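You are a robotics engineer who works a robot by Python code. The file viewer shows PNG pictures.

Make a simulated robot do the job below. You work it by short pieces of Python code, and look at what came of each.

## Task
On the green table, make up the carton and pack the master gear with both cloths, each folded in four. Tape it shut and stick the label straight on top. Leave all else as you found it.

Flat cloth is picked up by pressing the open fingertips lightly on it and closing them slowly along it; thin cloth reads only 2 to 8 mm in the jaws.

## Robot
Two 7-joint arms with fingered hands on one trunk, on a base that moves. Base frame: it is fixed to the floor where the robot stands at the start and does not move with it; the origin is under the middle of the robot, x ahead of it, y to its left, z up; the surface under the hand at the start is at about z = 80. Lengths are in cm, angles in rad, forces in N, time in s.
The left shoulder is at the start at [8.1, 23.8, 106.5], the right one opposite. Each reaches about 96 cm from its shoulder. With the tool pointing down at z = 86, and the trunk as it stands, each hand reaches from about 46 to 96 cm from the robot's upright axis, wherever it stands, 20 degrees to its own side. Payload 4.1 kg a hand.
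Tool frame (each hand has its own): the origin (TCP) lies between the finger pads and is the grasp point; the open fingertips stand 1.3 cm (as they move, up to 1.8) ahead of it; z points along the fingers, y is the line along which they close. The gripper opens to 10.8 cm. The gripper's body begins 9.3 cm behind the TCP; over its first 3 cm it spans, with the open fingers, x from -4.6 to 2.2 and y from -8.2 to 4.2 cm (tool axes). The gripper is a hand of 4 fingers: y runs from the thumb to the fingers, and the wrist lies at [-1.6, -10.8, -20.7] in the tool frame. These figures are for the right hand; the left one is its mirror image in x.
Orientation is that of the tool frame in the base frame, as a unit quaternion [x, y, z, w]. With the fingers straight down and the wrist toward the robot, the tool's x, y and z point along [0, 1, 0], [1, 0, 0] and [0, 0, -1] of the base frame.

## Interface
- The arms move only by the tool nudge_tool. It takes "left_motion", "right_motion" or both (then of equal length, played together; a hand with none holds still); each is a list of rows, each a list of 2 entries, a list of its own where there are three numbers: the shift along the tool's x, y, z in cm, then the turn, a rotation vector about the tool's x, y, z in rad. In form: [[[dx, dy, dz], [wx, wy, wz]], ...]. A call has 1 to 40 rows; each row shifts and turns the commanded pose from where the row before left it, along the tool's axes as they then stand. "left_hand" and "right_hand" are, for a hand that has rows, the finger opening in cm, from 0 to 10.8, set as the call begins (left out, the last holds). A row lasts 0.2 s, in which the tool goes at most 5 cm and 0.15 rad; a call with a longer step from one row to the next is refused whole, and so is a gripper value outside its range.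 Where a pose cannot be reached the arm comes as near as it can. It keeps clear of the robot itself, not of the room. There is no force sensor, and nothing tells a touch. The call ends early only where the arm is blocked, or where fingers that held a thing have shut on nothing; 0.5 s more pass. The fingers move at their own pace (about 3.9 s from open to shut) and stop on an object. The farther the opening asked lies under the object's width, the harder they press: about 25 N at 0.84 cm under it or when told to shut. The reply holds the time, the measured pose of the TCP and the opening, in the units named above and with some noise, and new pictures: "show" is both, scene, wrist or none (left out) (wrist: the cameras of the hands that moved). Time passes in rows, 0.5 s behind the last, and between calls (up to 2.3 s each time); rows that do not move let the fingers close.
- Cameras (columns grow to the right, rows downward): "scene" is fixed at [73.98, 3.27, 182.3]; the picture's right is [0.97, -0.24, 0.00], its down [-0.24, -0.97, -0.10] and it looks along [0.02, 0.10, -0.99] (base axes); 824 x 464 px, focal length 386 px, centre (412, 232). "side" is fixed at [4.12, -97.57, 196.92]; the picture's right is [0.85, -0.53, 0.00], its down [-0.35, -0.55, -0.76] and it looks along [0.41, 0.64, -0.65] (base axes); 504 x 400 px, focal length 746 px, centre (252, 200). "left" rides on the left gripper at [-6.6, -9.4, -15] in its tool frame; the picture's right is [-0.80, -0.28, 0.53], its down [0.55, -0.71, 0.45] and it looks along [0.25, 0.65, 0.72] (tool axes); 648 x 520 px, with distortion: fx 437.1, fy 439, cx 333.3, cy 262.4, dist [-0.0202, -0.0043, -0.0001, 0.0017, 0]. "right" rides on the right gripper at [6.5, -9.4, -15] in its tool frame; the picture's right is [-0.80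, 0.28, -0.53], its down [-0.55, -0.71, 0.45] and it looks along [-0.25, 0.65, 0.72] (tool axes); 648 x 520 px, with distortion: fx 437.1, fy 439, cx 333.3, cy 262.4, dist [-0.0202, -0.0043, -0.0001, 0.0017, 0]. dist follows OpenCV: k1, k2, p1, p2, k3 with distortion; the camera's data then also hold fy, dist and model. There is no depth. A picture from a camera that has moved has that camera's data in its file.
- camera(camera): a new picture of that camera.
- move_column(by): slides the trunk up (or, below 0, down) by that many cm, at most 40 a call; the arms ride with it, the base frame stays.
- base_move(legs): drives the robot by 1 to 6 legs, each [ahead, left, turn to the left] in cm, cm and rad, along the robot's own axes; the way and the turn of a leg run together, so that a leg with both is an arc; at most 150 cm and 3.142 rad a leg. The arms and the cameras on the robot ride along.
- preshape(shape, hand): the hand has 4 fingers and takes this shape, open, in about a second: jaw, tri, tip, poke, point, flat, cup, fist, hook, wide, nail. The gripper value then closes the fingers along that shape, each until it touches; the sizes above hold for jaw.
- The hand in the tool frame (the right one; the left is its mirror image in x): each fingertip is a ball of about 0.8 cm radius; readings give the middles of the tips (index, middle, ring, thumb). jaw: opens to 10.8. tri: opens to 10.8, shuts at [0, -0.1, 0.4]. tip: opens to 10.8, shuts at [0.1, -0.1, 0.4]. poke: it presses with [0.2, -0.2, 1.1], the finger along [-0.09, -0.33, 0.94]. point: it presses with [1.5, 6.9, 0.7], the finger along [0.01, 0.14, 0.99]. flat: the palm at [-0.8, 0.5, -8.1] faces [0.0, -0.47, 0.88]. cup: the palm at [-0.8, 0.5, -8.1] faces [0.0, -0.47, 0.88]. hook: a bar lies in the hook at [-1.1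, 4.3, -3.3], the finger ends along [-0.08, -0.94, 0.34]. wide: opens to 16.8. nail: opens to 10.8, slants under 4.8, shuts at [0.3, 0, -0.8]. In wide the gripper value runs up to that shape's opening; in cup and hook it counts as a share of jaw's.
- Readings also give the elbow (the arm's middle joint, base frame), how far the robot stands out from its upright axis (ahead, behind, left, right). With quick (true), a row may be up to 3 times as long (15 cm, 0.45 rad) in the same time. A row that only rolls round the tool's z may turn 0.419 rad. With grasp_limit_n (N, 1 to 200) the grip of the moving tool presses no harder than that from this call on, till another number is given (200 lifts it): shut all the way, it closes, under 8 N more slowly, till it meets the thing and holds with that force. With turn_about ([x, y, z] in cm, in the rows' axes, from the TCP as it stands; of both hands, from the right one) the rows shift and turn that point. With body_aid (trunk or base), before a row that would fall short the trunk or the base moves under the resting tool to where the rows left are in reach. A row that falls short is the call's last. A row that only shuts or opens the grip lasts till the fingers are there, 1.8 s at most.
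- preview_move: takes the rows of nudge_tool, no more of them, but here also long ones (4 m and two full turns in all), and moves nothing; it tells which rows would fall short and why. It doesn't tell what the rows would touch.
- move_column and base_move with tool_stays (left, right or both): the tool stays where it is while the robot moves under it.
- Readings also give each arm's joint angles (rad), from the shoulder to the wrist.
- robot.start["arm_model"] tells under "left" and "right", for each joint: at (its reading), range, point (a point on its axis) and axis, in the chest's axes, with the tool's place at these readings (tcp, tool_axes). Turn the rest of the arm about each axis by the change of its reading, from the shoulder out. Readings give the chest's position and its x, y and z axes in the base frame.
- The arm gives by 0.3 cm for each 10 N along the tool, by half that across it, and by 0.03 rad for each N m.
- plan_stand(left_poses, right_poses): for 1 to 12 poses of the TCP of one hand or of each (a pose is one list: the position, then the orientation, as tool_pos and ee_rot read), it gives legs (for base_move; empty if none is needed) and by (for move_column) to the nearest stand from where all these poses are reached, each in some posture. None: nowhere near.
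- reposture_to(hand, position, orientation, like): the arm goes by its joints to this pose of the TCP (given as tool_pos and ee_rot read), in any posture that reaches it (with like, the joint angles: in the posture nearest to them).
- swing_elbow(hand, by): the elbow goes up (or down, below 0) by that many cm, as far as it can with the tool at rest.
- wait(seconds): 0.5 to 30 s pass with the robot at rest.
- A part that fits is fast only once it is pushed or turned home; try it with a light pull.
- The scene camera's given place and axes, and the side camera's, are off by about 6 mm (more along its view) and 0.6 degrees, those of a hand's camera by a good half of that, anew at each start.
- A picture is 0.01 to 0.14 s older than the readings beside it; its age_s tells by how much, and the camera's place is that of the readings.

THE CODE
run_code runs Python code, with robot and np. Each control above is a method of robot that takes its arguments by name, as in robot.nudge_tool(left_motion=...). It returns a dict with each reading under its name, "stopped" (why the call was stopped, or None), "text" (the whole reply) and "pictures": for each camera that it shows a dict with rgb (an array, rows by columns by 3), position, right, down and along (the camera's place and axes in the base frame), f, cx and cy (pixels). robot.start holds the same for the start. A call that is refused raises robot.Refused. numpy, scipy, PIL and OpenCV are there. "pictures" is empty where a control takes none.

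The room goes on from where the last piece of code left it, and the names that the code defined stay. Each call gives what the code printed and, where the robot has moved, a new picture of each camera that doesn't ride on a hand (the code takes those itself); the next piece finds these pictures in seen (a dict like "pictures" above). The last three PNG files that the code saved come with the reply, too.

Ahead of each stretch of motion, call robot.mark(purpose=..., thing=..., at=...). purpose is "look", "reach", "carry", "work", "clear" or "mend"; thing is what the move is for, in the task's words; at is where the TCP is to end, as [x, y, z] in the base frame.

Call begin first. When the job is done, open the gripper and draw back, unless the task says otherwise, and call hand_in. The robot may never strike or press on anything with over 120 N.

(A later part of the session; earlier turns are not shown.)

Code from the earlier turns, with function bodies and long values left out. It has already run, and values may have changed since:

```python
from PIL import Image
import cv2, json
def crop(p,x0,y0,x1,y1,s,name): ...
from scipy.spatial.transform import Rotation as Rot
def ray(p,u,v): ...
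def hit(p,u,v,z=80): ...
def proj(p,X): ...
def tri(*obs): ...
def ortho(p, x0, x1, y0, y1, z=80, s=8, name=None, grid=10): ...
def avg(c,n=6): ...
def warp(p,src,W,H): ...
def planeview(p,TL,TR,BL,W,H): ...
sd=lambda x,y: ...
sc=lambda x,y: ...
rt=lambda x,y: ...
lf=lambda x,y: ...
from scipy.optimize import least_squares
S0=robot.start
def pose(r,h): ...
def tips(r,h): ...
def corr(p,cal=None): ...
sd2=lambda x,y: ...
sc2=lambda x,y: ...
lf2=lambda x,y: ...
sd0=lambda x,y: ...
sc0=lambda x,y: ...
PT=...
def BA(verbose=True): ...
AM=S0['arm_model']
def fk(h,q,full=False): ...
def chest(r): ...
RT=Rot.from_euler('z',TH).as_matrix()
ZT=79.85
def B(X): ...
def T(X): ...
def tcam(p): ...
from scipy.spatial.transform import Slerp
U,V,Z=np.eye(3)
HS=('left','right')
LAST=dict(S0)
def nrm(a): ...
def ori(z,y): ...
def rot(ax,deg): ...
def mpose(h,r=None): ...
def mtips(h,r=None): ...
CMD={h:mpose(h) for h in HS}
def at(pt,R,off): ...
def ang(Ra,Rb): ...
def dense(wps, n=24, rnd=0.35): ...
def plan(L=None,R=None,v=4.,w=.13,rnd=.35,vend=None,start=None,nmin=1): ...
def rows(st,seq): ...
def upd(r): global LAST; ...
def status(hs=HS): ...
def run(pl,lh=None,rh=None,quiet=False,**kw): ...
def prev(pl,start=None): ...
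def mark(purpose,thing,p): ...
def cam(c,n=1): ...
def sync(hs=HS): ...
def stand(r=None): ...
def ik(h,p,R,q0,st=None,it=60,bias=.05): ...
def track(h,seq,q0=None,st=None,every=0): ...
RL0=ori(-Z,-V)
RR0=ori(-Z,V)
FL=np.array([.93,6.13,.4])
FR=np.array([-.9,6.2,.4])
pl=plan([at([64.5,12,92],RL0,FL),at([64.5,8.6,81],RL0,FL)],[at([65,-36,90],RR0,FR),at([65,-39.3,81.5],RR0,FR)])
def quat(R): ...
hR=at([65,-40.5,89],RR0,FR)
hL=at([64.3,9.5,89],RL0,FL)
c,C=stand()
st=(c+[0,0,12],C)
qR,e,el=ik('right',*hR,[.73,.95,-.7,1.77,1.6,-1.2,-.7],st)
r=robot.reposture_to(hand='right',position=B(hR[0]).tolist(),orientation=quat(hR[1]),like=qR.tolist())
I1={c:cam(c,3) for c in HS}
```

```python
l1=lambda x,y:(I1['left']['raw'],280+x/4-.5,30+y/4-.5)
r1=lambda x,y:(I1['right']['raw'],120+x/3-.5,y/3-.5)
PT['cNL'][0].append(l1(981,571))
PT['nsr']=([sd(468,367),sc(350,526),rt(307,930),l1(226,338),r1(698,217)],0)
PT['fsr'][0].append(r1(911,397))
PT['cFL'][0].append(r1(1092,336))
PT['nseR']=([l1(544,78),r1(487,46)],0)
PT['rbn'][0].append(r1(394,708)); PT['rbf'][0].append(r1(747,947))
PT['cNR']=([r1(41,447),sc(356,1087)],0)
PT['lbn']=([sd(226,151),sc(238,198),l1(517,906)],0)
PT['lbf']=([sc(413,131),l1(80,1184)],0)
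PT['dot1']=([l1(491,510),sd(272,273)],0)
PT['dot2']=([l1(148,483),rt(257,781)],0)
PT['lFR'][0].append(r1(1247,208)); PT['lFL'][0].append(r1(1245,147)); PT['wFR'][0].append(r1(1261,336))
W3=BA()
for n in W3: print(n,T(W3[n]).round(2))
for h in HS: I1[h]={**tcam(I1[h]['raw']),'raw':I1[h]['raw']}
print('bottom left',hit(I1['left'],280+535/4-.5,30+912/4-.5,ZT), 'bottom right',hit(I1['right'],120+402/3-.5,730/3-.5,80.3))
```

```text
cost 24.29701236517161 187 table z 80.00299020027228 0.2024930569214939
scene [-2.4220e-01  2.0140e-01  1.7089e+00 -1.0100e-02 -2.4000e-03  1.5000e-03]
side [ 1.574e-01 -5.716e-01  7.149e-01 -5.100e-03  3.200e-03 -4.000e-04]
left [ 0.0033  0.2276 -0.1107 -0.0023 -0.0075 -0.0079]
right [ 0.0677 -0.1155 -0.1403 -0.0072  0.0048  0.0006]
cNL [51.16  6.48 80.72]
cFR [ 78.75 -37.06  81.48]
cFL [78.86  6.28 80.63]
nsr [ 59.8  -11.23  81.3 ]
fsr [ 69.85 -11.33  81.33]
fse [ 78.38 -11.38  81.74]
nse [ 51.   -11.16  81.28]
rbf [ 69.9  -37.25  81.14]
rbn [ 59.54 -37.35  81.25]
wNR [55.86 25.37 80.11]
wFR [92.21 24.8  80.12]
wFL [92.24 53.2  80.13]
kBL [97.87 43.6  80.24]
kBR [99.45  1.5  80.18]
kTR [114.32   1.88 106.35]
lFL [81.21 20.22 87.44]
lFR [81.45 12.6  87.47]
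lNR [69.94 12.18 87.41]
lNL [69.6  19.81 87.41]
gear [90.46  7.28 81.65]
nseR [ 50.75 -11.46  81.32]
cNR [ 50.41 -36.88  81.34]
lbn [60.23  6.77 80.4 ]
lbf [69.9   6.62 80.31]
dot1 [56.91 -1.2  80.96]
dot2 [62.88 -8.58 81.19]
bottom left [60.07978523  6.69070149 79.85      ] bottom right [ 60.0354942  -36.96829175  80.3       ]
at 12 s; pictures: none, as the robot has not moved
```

```python
ZT=80.0
a=at([64.3,8.0,80.85],RL0,FL); b=at([65,-38.7,81.2],RR0,FR)
mark('reach','carton',b[0])
run(plan([at([64.3,8.5,82.5],RL0,FL),a],[at([65,-39.2,83],RR0,FR),b],v=2.5,vend=.2))
print(mtips('left').round(2),mtips('right').round(2))
def wr(name='a.png',box=None,s=1,hs=HS):
    I={c:cam(c,1) for c in hs}
    ims=[I[c]['rgb'] for c in hs]
    if box: ims=[cv2.resize(im[b[1]:b[3],b[0]:b[2]],None,fx=s,fy=s,interpolation=cv2.INTER_CUBIC) for im,b in zip(ims,box)]
    Image.fromarray(np.hstack(ims)).save(name); return I
I2=wr(box=[(230,130,450,350),(230,130,450,350)],s=3)
```

```text
t 13.7 rows 6
left pos [63.37 14.15 81.29] err [-0.    0.02  0.04] [-0.002 -0.002  0.002] open 10.76 q [ 0.6   0.81 -0.52  1.77  1.45 -1.33 -0.73] elb [36. 44. 98.]
    tips [[-0.87, 6.08, 0.46], [0.93, 6.13, 0.33], [2.79, 6.1, 0.01], [0.69, -6.08, 0.14]]
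right pos [ 64.11 -44.95  81.57] err [ 0.01 -0.05 -0.03] [-0.002  0.002  0.004] open 10.79 q [ 0.94  0.82 -0.68  0.99  1.76 -1.56 -1.5 ] elb [ 32. -50. 107.]
    tips [[0.9, 6.09, 0.43], [-0.89, 6.24, 0.35], [-2.83, 6.17, 0.03], [-0.7, -6.05, 0.13]]
[[62.51  8.06 80.84]
 [64.31  8.02 80.97]
 [66.17  8.05 81.3 ]
 [64.04 20.23 81.14]] [[ 63.18 -38.87  81.13]
 [ 64.97 -38.71  81.21]
 [ 66.91 -38.77  81.52]
 [ 64.84 -51.    81.45]]
at 14 s; pictures: scene, side, a.png
```

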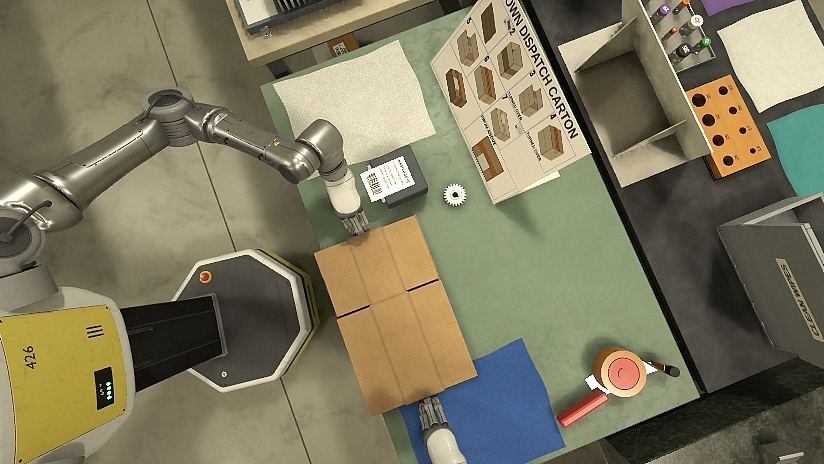

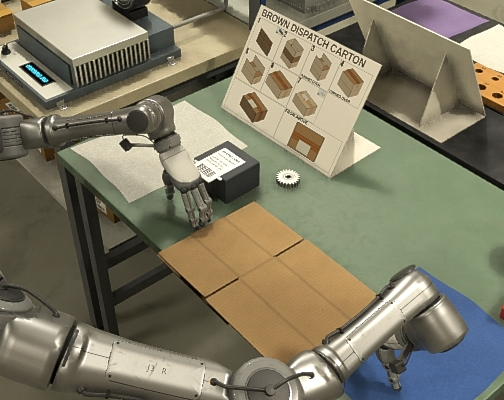

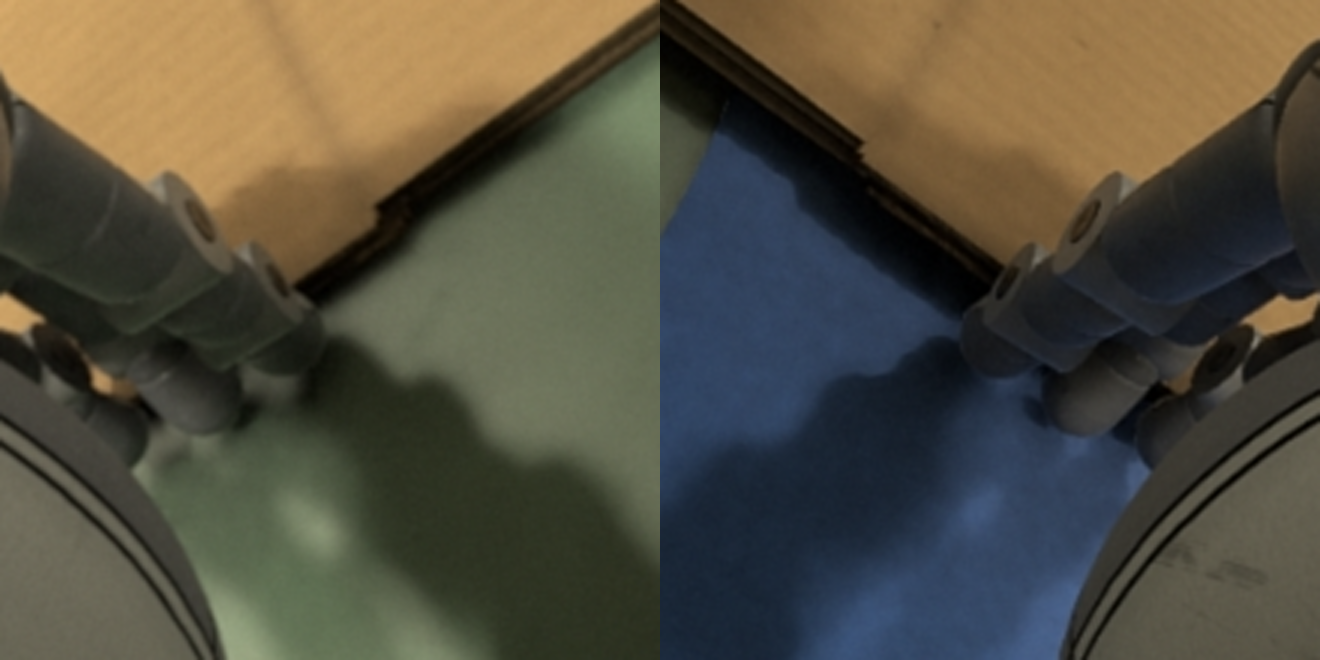

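```python
a=at([64.3,7.25,80.68],RL0,FL); b=at([65,-37.7,81.15],RR0,FR)
mark('work','carton',b[0])
run(plan([a],[b],v=.6,vend=.2))
print(mtips('left').round(2),mtips('right').round(2))
I2=wr(box=[(230,130,450,350),(230,130,450,350)],s=3)
```

```text
t 15.0 rows 4
left pos [63.37 13.44 81.24] err [-0.    0.06  0.16] [-0.004 -0.004  0.002] open 10.46 q [ 0.61  0.8  -0.53  1.77  1.44 -1.33 -0.72] elb [36. 43. 98.]
    tips [[-0.94, 6.09, 0.47], [1.01, 6.06, 0.36], [2.79, 6.1, 0.01], [0.69, -6.08, 0.14]]
right pos [ 64.04 -44.07  81.6 ] err [-0.06 -0.17  0.05] [ 0.     0.002 -0.002] open 10.63 q [ 0.93  0.82 -0.68  1.03  1.76 -1.54 -1.46] elb [ 31. -50. 106.]
    tips [[0.92, 6.0, 0.43], [-1.0, 5.84, 0.5], [-2.82, 6.13, 0.08], [-0.7, -6.05, 0.13]]
[[62.44  7.35 80.79]
 [64.39  7.38 80.91]
 [66.17  7.35 81.27]
 [64.04 19.52 81.08]] [[ 63.12 -38.06  81.17]
 [ 65.04 -38.23  81.1 ]
 [ 66.87 -37.94  81.52]
 [ 64.72 -50.12  81.47]]
at 15 s; pictures: scene, side, a.png
```

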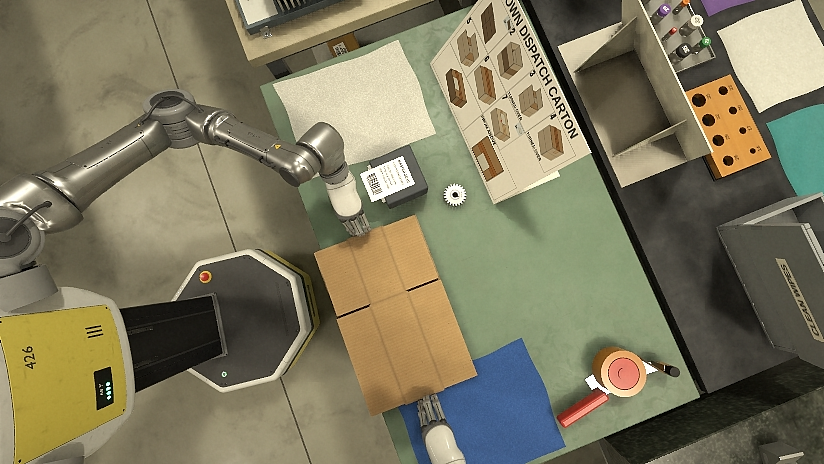

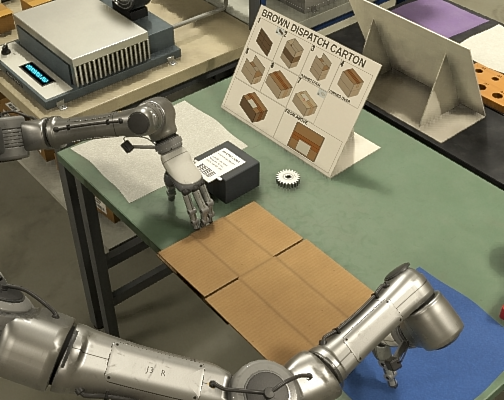

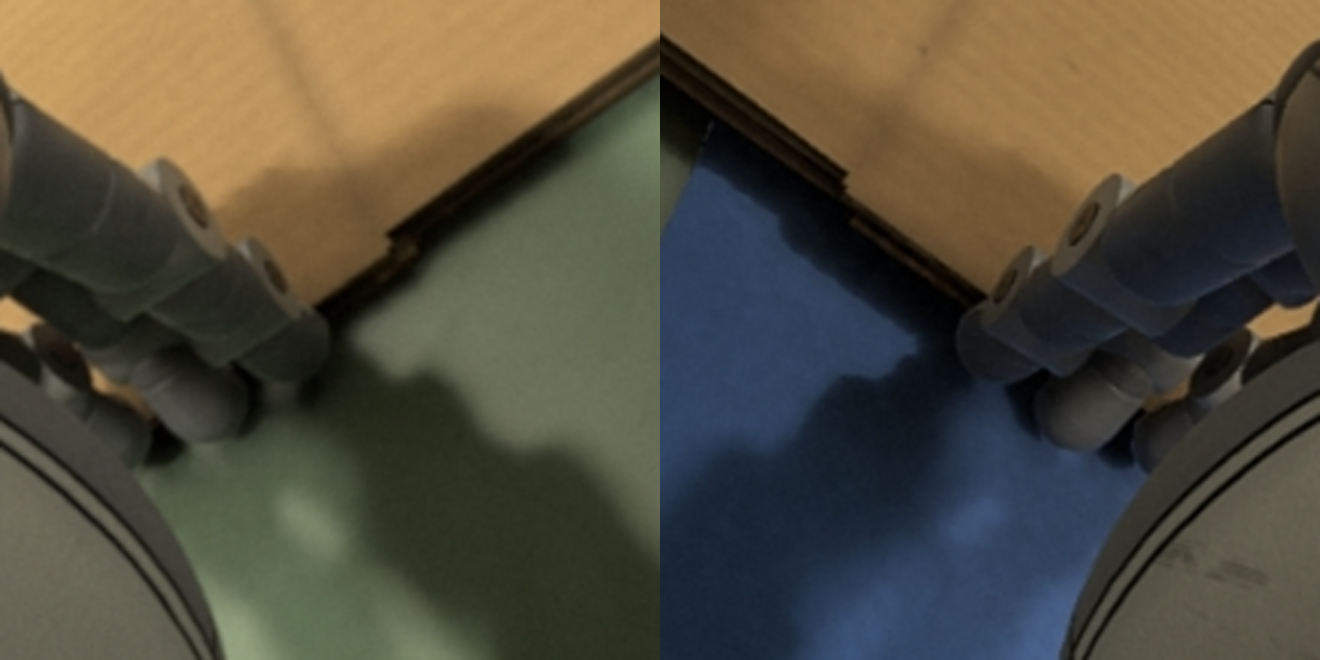

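```python
def cpt(th,sh=0): 
    t=np.radians(th); return np.array([65,-37.7+18*(1-np.cos(t))-sh,81.15+18*np.sin(t)-.6])
wp=[at(cpt(t),RR0,FR) for t in(8,16,24,30)]
mark('work','carton',wp[-1][0])
run(plan(None,wp,v=1.2))
status(['left'])
I2=wr()
```

```text
t 17.5 rows 10
right pos [ 64.05 -41.98  90.04] err [-0.05 -0.49  0.09] [-0.002 -0.002 -0.006] open 10.46 q [ 0.98  0.9  -0.65  1.21  1.82 -1.58 -1.28] elb [ 31. -52. 110.]
    tips [[0.93, 6.35, 0.31], [-0.99, 6.33, 0.39], [-2.72, 6.46, -0.05], [-0.7, -6.05, 0.13]]
left pos [63.34 13.78 81.28] err [-0.03  0.4   0.2 ] [-0.004 -0.006  0.008] open 10.31 q [ 0.6   0.8  -0.52  1.77  1.44 -1.32 -0.72] elb [36. 44. 98.]
    tips [[-0.94, 6.09, 0.47], [0.95, 5.97, 0.5], [2.67, 6.16, -0.05], [0.69, -6.08, 0.14]]
at 18 s; pictures: scene, side, a.png
```

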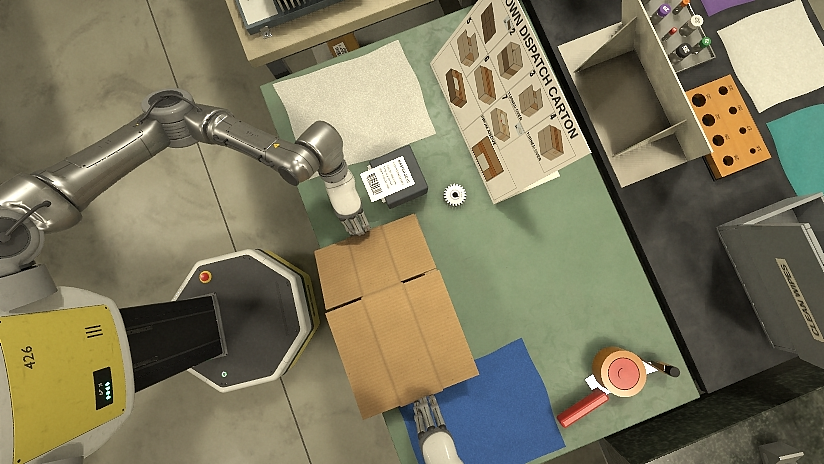

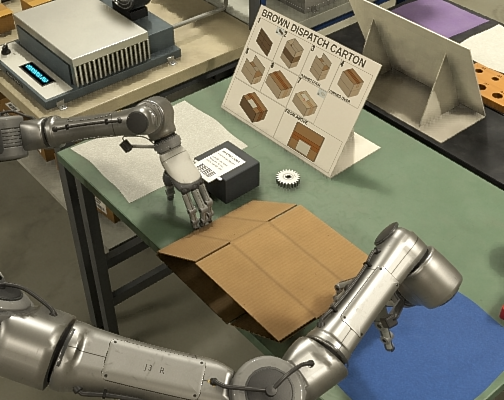

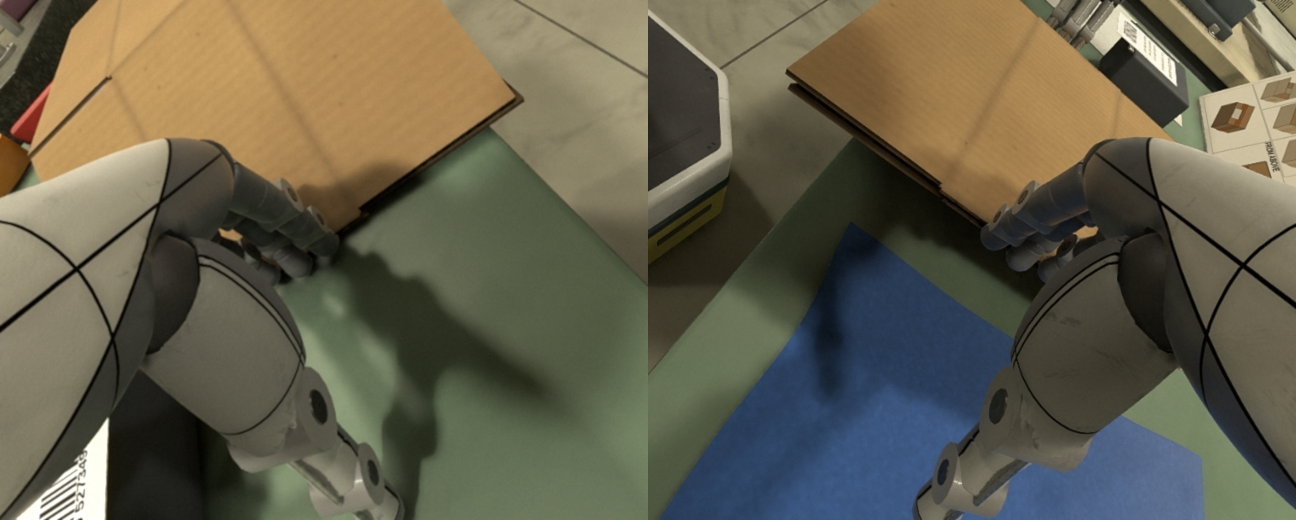

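```python
CL,CW,CH,CF=26.0,17.9,10.2,8.9
def tube(o,R,th,fl=None):
    # local: x along tube axis (0..CH), y from A toward B negative, z up ; returns dict of quads
    t=np.radians(th); A=np.array([0,0,0.]);Bp=np.array([0,-CL,0.]); d=np.array([0,-np.cos(t),np.sin(t)])*CW
    cs=[A,Bp,Bp+d,A+d]; X=np.array([1.,0,0]); Q={}; cen=np.mean(cs,0)
    for i,n in enumerate(['AB','BC','CD','DA']):
        a,b=cs[i],cs[(i+1)%4]; e=nrm(b-a); nin=np.cross(X,e); nin*=np.sign(nin@(cen-a))
        Q[n]=np.array([a,b,b+X*CH,a+X*CH])
        for s,nm,x0 in((-1,'n',0),(1,'f',CH)):
            f=np.radians((fl or {}).get(nm+n,0)); dd=(s*X*np.cos(f)+nin*np.sin(f))*CF
            a2,b2=a+e*.3+X*x0,b-e*.3+X*x0; Q[nm+n]=np.array([a2,b2,b2+dd,a2+dd])
    return {k:np.asarray(o)+q@R.T for k,q in Q.items()}
def overlay(p,Q,box,s,col=(255,0,255),pts=()):
    im=cv2.resize(p['rgb'][box[1]:box[3],box[0]:box[2]],None,fx=s,fy=s,interpolation=cv2.INTER_CUBIC)
    f=lambda X:((proj(p,X)-box[:2]+.5)*s)
    for q in Q.values():
        if ((q-p['position'])@p['along']).min()>2:
            dn=np.vstack([np.linspace(q[i],q[(i+1)%len(q)],6) for i in range(len(q))])
            cv2.polylines(im,[f(dn).round().astype(np.int32)],True,col,1,cv2.LINE_AA)
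    for X in pts: cv2.circle(im,tuple(f(X).round().astype(int).tolist()),3,(0,255,255),-1)
    return im
def hcat(*ims):
    H=max(i.shape[0] for i in ims); return np.hstack([np.pad(i,((0,H-i.shape[0]),(0,0),(0,0))) for i in ims])
def save(im,n='a.png'): Image.fromarray(im).save(n)
Q=tube([59.9,6.9,80.2],np.eye(3),33)
sd_,sc_=cam('side',2),cam('scene',2)
save(hcat(overlay(sd_,Q,(140,180,400,370),3),overlay(sc_,Q,(300,200,500,430),3)))
save(overlay(I2['right'],Q,(120,30,450,330),3),'b.png')
upd(robot.camera(camera='left')); status()
```

```text
left pos [63.34 13.78 81.28] err [-0.03  0.4   0.2 ] [-0.004 -0.006  0.008] open 10.31 q [ 0.6   0.8  -0.52  1.77  1.44 -1.32 -0.72] elb [36. 44. 98.]
    tips [[-0.94, 6.09, 0.47], [0.95, 5.97, 0.5], [2.67, 6.16, -0.05], [0.69, -6.08, 0.14]]
right pos [ 64.05 -41.98  90.04] err [-0.05 -0.49  0.09] [-0.002 -0.002 -0.006] open 10.46 q [ 0.98  0.9  -0.65  1.21  1.82 -1.58 -1.28] elb [ 31. -52. 110.]
    tips [[0.93, 6.35, 0.31], [-0.99, 6.33, 0.39], [-2.72, 6.46, -0.05], [-0.7, -6.05, 0.13]]
at 18 s; pictures: a.png, b.png
```

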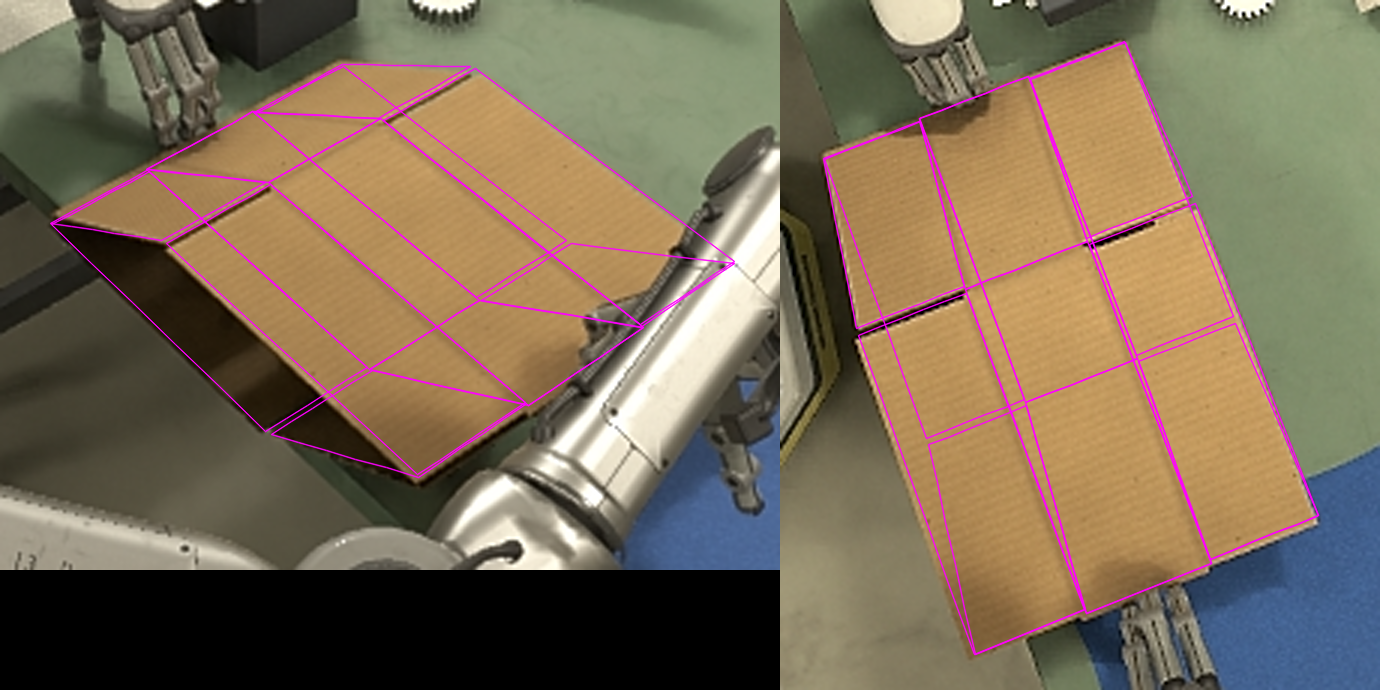

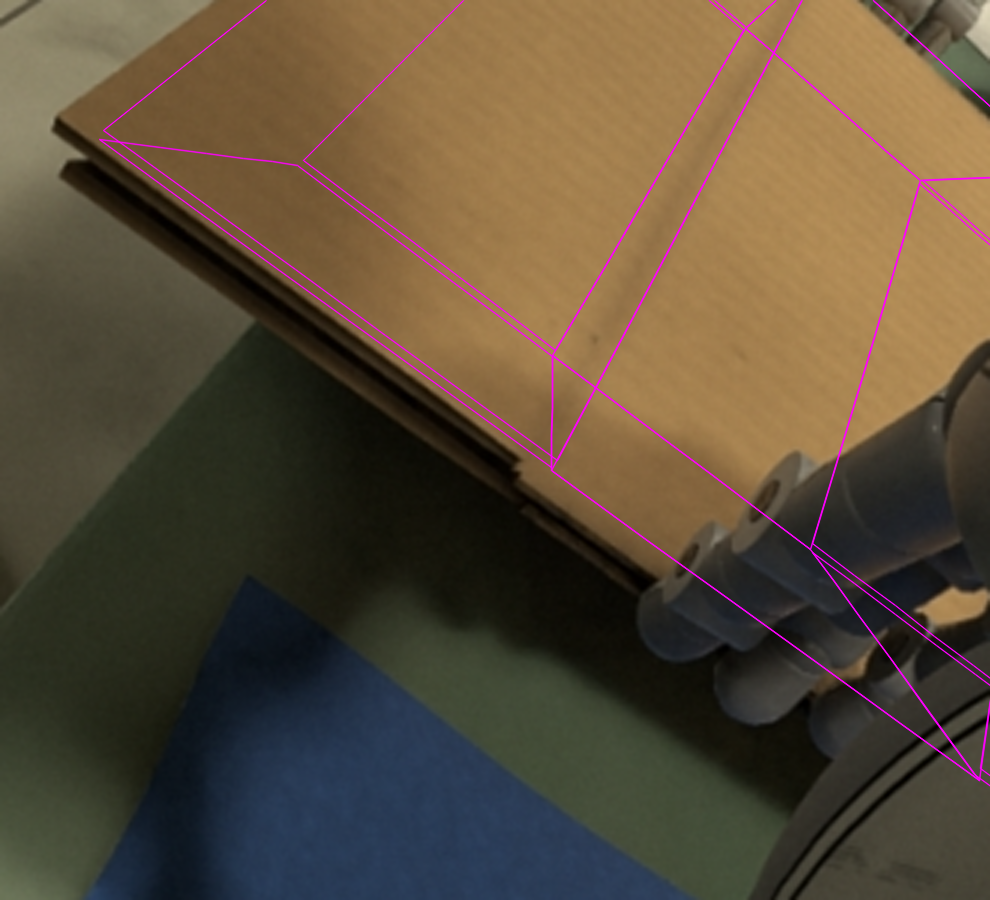

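```python
def Cof(th,Av): t=np.radians(th); return np.array([65,Av-CL-CW*np.cos(t),80.2+CW*np.sin(t)])
def phi(th): t=np.radians(th); return np.degrees(np.arctan2(CW*np.sin(t),CL+CW*np.cos(t)))
C30=Cof(30,7.0); R30=CMD['right']; L30=CMD['left']
def rpose(th,sh,ease=0,lift=0):
    Rr=rot(U,-(phi(th)-phi(30))); d=rot(U,-phi(th))@V
    return Cof(th,7.0-sh)+Rr@(R30[0]-C30)-d*ease+Z*lift, Rr@R30[1]
ths=[40,50,60,70]
wR=[rpose(t,5*(t-30)/40,.3*(t-30)/40,.2*(t-30)/40) for t in ths]
wL=[(L30[0]+[0,-5*(t-30)/40,.05],L30[1]) for t in ths]
print(wR[-1][1][:,1])
mark('work','carton',wR[-1][0])
run(plan(wL,wR,v=1.5))
I2=wr()
```

```text
[ 0.          0.9637759  -0.26671336]
t 20.2 rows 10
left pos [63.35  8.63 81.18] err [-0.02  0.25  0.05] [-0.006 -0.002  0.006] open 10.56 q [ 0.64  0.71 -0.57  1.77  1.36 -1.32 -0.64] elb [38. 40. 97.]
    tips [[-0.83, 6.05, 0.4], [1.02, 6.68, 0.26], [2.73, 6.31, 0.09], [0.69, -6.08, 0.14]]
right pos [ 64.08 -36.93 100.22] err [-0.02 -0.02  0.23] [ 0.009 -0.001 -0.002] open 10.56 q [ 1.16  0.93 -0.75  1.47  1.72 -1.67 -0.94] elb [ 33. -51. 115.]
    tips [[0.75, 5.98, 0.47], [-1.0, 6.37, 0.38], [-2.65, 6.22, 0.05], [-0.7, -6.05, 0.13]]
at 20 s; pictures: scene, side, a.png
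```

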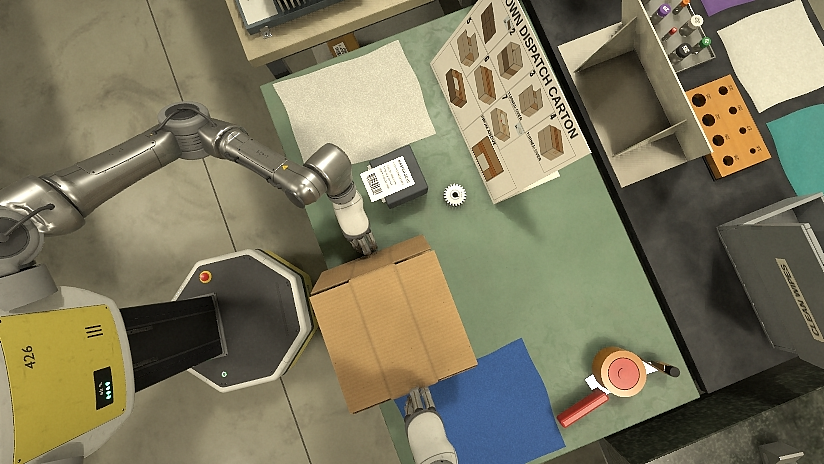

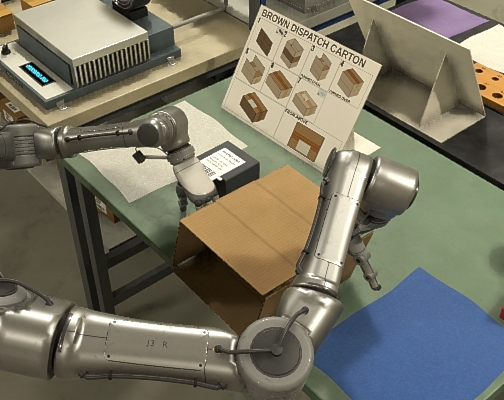

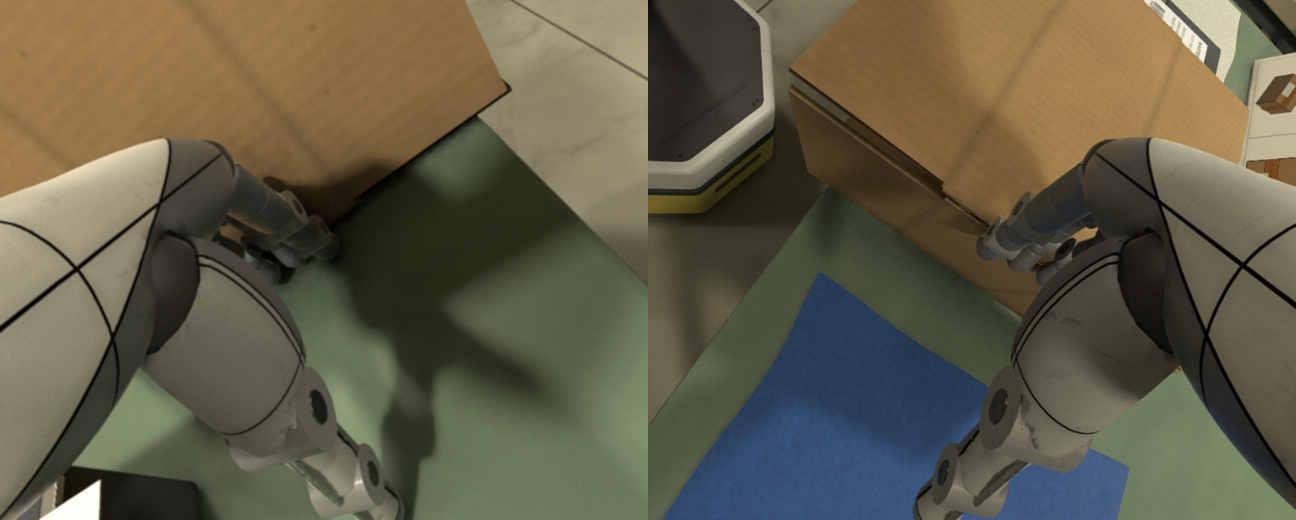

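```python
def lpose(th,tilt,Av):
    R=rot(U,-tilt)@RL0
    p=np.array([63.37,0,0.]); th_=R@np.array([.69,-6.08,.14]); tp=R@FL
    p[2]=max(81.05-th_[2],80.8-tp[2])
    t=np.radians(th); n=np.array([0,np.sin(t),np.cos(t)]); A=np.array([63.37,Av,80.2])
    g=min((p+R@np.array([0,y,z])-A)@n-r for y,z,r in((6.1,.4,.8),(6.75,-3,1.05)))
    p[1]+=(.05-g)/n[1]
    return p,R
print(lpose(70,0,2.0)[0],CMD['left'][0],lpose(102,17,2.)[1][:,2])
ths=[78,86,94,102]
wL=[lpose(t,k,2.0) for t,k in zip(ths,[6,11,15,18])]
wR=[rpose(t,5,.3,.1) for t in ths]
print([w[0].round(1) for w in wL])
mark('work','carton',wR[-1][0])
run(plan(wL,wR,v=1.5,w=.06))
sd_,sc_=cam('side',2),cam('scene',2)
Q=tube([59.6,2,80.2],np.eye(3),102)
save(hcat(overlay(sd_,Q,(140,130,400,370),3),overlay(sc_,Q,(290,180,500,430),3)))
```

```text
[63.37        8.78616897 81.2       ] [63.37  8.38 81.13] [ 0.         -0.2923717  -0.95630476]
[array([63.4,  8.6, 81.8]), array([63.4,  8.7, 82.3]), array([63.4,  9.3, 82.8]), array([63.4, 10.3, 83.1])]
t 22.6 rows 9
left pos [63.33 10.39 83.07] err [-0.04  0.11  0.01] [-0.002 -0.003  0.004] open 10.56 q [ 0.52  0.74 -0.37  1.73  1.63 -1.24 -0.88] elb [34. 43. 95.]
    tips [[-0.83, 6.05, 0.4], [1.08, 6.08, 0.51], [2.73, 6.31, 0.09], [0.69, -6.08, 0.14]]
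right pos [ 64.08 -26.39 101.81] err [-0.02  0.06  0.03] [-0.001  0.001 -0.003] open 10.52 q [ 1.28  0.77 -0.87  1.6   1.59 -1.72 -0.65] elb [ 38. -46. 117.]
    tips [[0.75, 5.98, 0.47], [-1.03, 6.2, 0.36], [-2.65, 6.22, 0.05], [-0.7, -6.05, 0.13]]
at 23 s; pictures: scene, side, a.png
```

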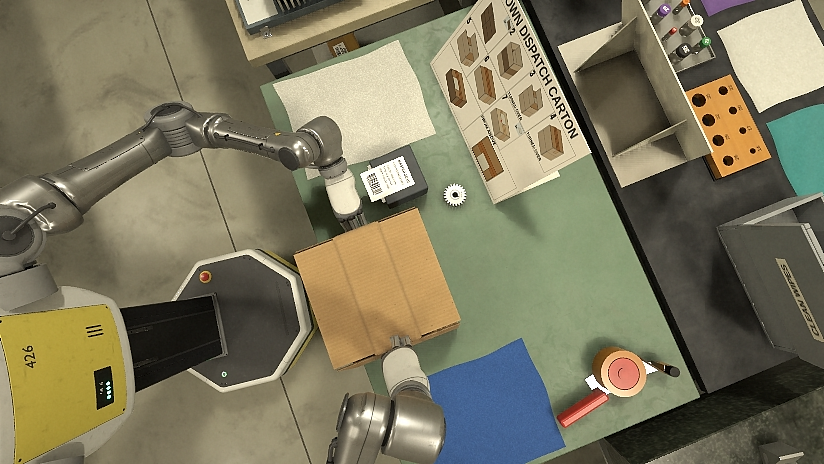

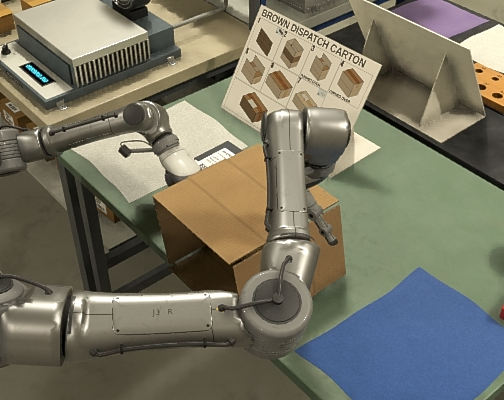

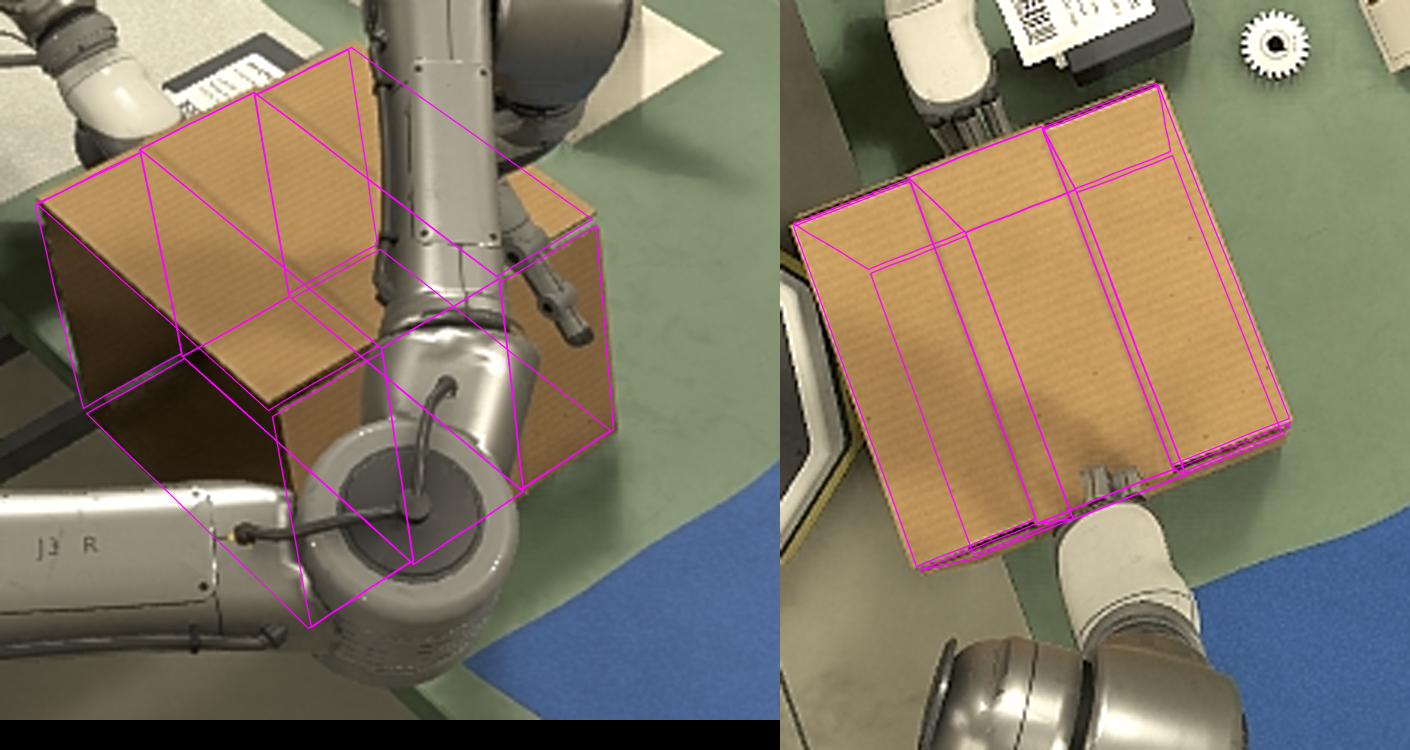

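```python
wR=[rpose(t,5,.5,.3) for t in (95,88,82)]
mark('clear','carton',wR[-1][0])
run(plan(None,wR,v=1.5,w=.06))
sd_,sc_=cam('side',2),cam('scene',2)
Q=tube([59.6,2,80.2],np.eye(3),90)
save(hcat(overlay(sd_,Q,(140,130,400,370),3),overlay(sc_,Q,(290,180,500,430),3)))
I2=wr('b.png')
```

```text
t 24.4 rows 7
right pos [ 64.13 -33.23 101.61] err [ 0.03 -0.01  0.01] [ 0.002  0.    -0.002] open 10.56 q [ 1.22  0.89 -0.8   1.54  1.67 -1.69 -0.82] elb [ 35. -50. 116.]
    tips [[0.75, 5.98, 0.47], [-1.03, 6.2, 0.36], [-2.65, 6.22, 0.05], [-0.7, -6.05, 0.13]]
at 24 s; pictures: scene, side, a.png, b.png
```

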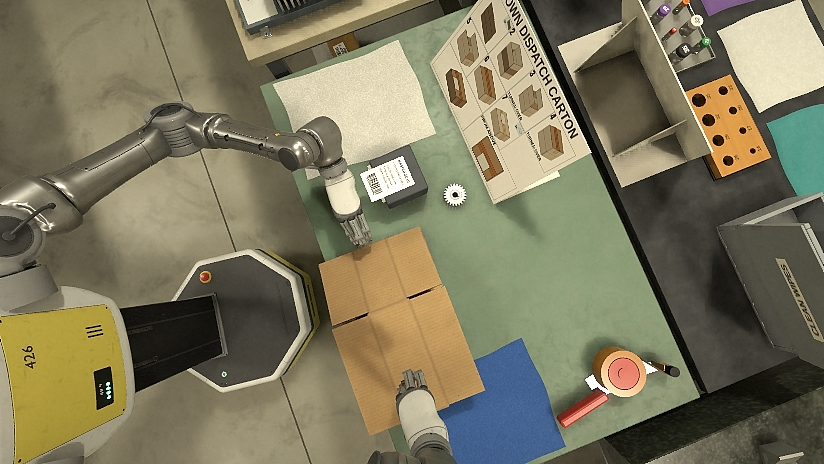

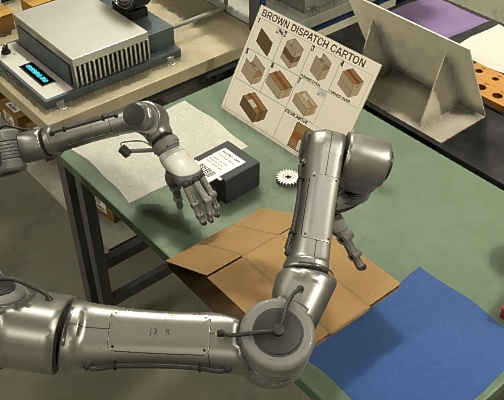

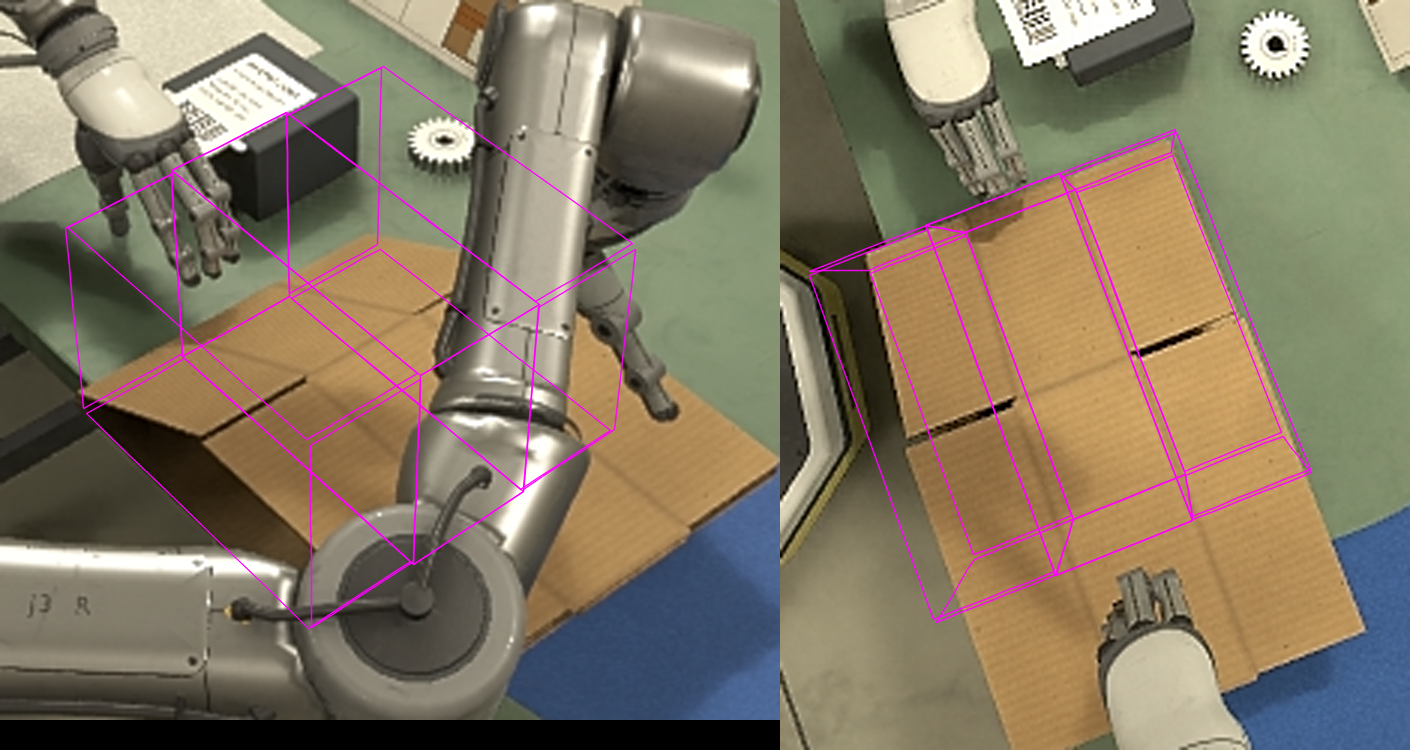

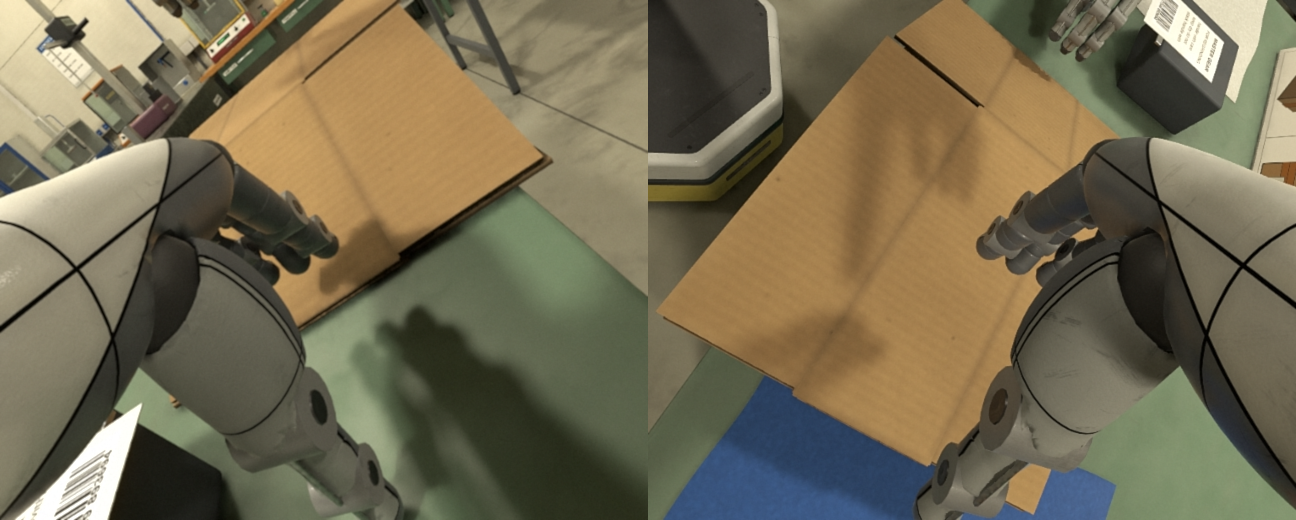

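```python
I2['side'],I2['scene']=sd_,sc_
def fitedges(imgs,model,x0,edges,rad=4,iters=4,prior=None):
    # refine x so that model edges lie on image gradients
    x=np.array(x0,float)
    G={k:cv2.GaussianBlur(p['rgb'].astype(np.float32),(0,0),.8) for k,p in imgs.items()}
    for it in range(iters):
        Q=model(x); obs=[]
        for k,qn,i,j,t0,t1 in edges:
            p=imgs[k]
            for t in np.linspace(t0,t1,8):
                X=Q[qn][i]*(1-t)+Q[qn][j]*t; uv=proj(p,X); d=nrm(proj(p,X+.01*(Q[qn][j]-Q[qn][i]))-uv); n=np.array([-d[1],d[0]])
                r=rad*(2.5 if k in HS else 1)/(1+it*.5); s=np.arange(-r,r+.01,.25); pts=(uv+s[:,None]*n).astype(np.float32)
                if pts.min()<1 or (pts[:,0]>p['rgb'].shape[1]-2).any() or (pts[:,1]>p['rgb'].shape[0]-2).any(): continue
                pr=cv2.remap(G[k],pts[None,:,0],pts[None,:,1],cv2.INTER_LINEAR)[0]; g=np.linalg.norm(pr[2:]-pr[:-2],axis=1)
                if g.max()>3: obs.append((k,qn,i,j,t,uv+s[1+g.argmax()]*n,n))
        def res(y):
            Q=model(y); r=[(proj(imgs[k],Q[qn][i]*(1-t)+Q[qn][j]*t)-uv)@n/(2 if k in HS else 1) for k,qn,i,j,t,uv,n in obs]
            return np.r_[r,(y-x0)/(prior if prior is not None else 10)]
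        o=least_squares(res,x,loss='soft_l1',f_scale=.5); x=o.x
    return x,np.abs(o.fun).mean().round(2),len(obs)
m1=lambda x:tube([x[0],x[1],80.3],rot(Z,x[2]),x[3])
E=[('scene','nCD',2,3,.1,.9),('scene','fCD',2,3,.1,.9),('scene','nDA',2,3,.1,.9),('scene','fDA',2,3,.1,.9),('scene','fCD',0,3,.1,.9),('scene','fDA',1,2,.1,.9),('scene','nDA',1,2,.1,.9),
('side','nDA',2,3,.1,.9),('side','nCD',2,3,.5,.9),('right','nCD',2,3,.1,.9),('right','nCD',0,3,.1,.9),('left','nDA',2,3,.1,.9)]
x,e,n=fitedges(I2,m1,[59.4,2.6,0,21],E); print(x.round(2),e,n); X1=x
Q=m1(x)
save(hcat(overlay(sd_,Q,(140,180,420,390),2),overlay(sc_,Q,(300,210,500,440),2),overlay(I2['right'],Q,(0,0,500,520),1)))
```

```text
[59.91  3.42 -1.29 24.9 ] 0.75 89
at 24 s; pictures: a.png
```

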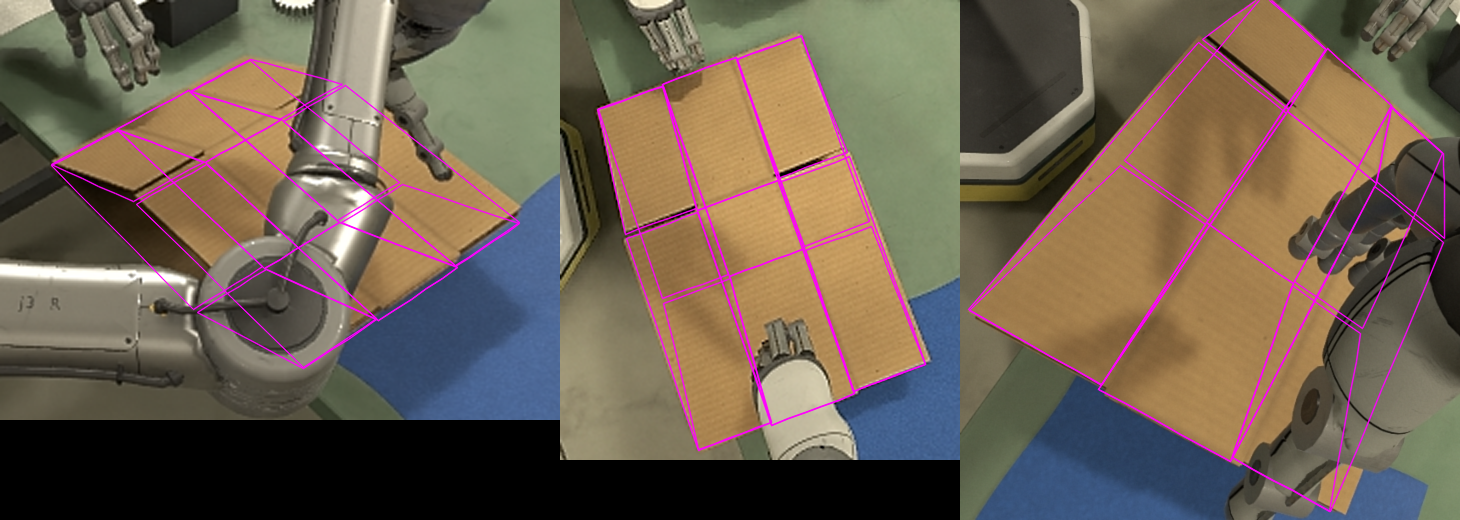

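```python
s_=lambda x,y:(sd_,140+x/3-.5,130+y/3-.5); c_=lambda x,y:(sc_,290+(x-780)/3-.5,180+y/3-.5); r_=lambda x,y:(I2['right'],x-648,y); l_=lambda x,y:(I2['left'],x,y)
print('A near',tri(s_(77,393),c_(866,255),l_(540,155)))
print('D near end',tri(s_(200,437),c_(908,445),r_(895,36)))
print('D near root',tri(s_(305,378),c_(1016,400),r_(980,105),l_(303,82)))
print('C far',tri(s_(778,462),c_(1365,630)))
print('C body far',tri(s_(691,527),c_(1258,678),r_(931,465)))
print('C body near',tri(s_(575,612),r_(793,398)))
u,v=(seen['scene']['rgb'].shape[1],0)
print('C near',tri((sc_,369.5,434.5),r_(658,315)))
print('A far',tri(s_(372,234),c_(1170,141)))
```

```text
A near (array([51.09,  3.22, 80.82]), [0.05, 0.05, 0.08])
D near end (array([ 50.93, -12.52,  88.87]), [0.25, 0.11, 0.24])
D near root (array([ 59.83, -12.39,  88.52]), [0.21, 0.08, 0.24, 0.14])
C far (array([ 78.63, -38.3 ,  88.98]), [0.08, 0.08])
C body far (array([ 69.73, -38.69,  89.25]), [0.11, 0.11, 0.16])
C body near (array([ 59.48, -38.95,  89.32]), [0.12, 0.12])
C near (array([ 50.22, -38.59,  87.38]), [0.05, 0.05])
A far (array([78.95,  2.89, 80.79]), [0.03, 0.03])
at 24 s; pictures: none, as the robot has not moved
```

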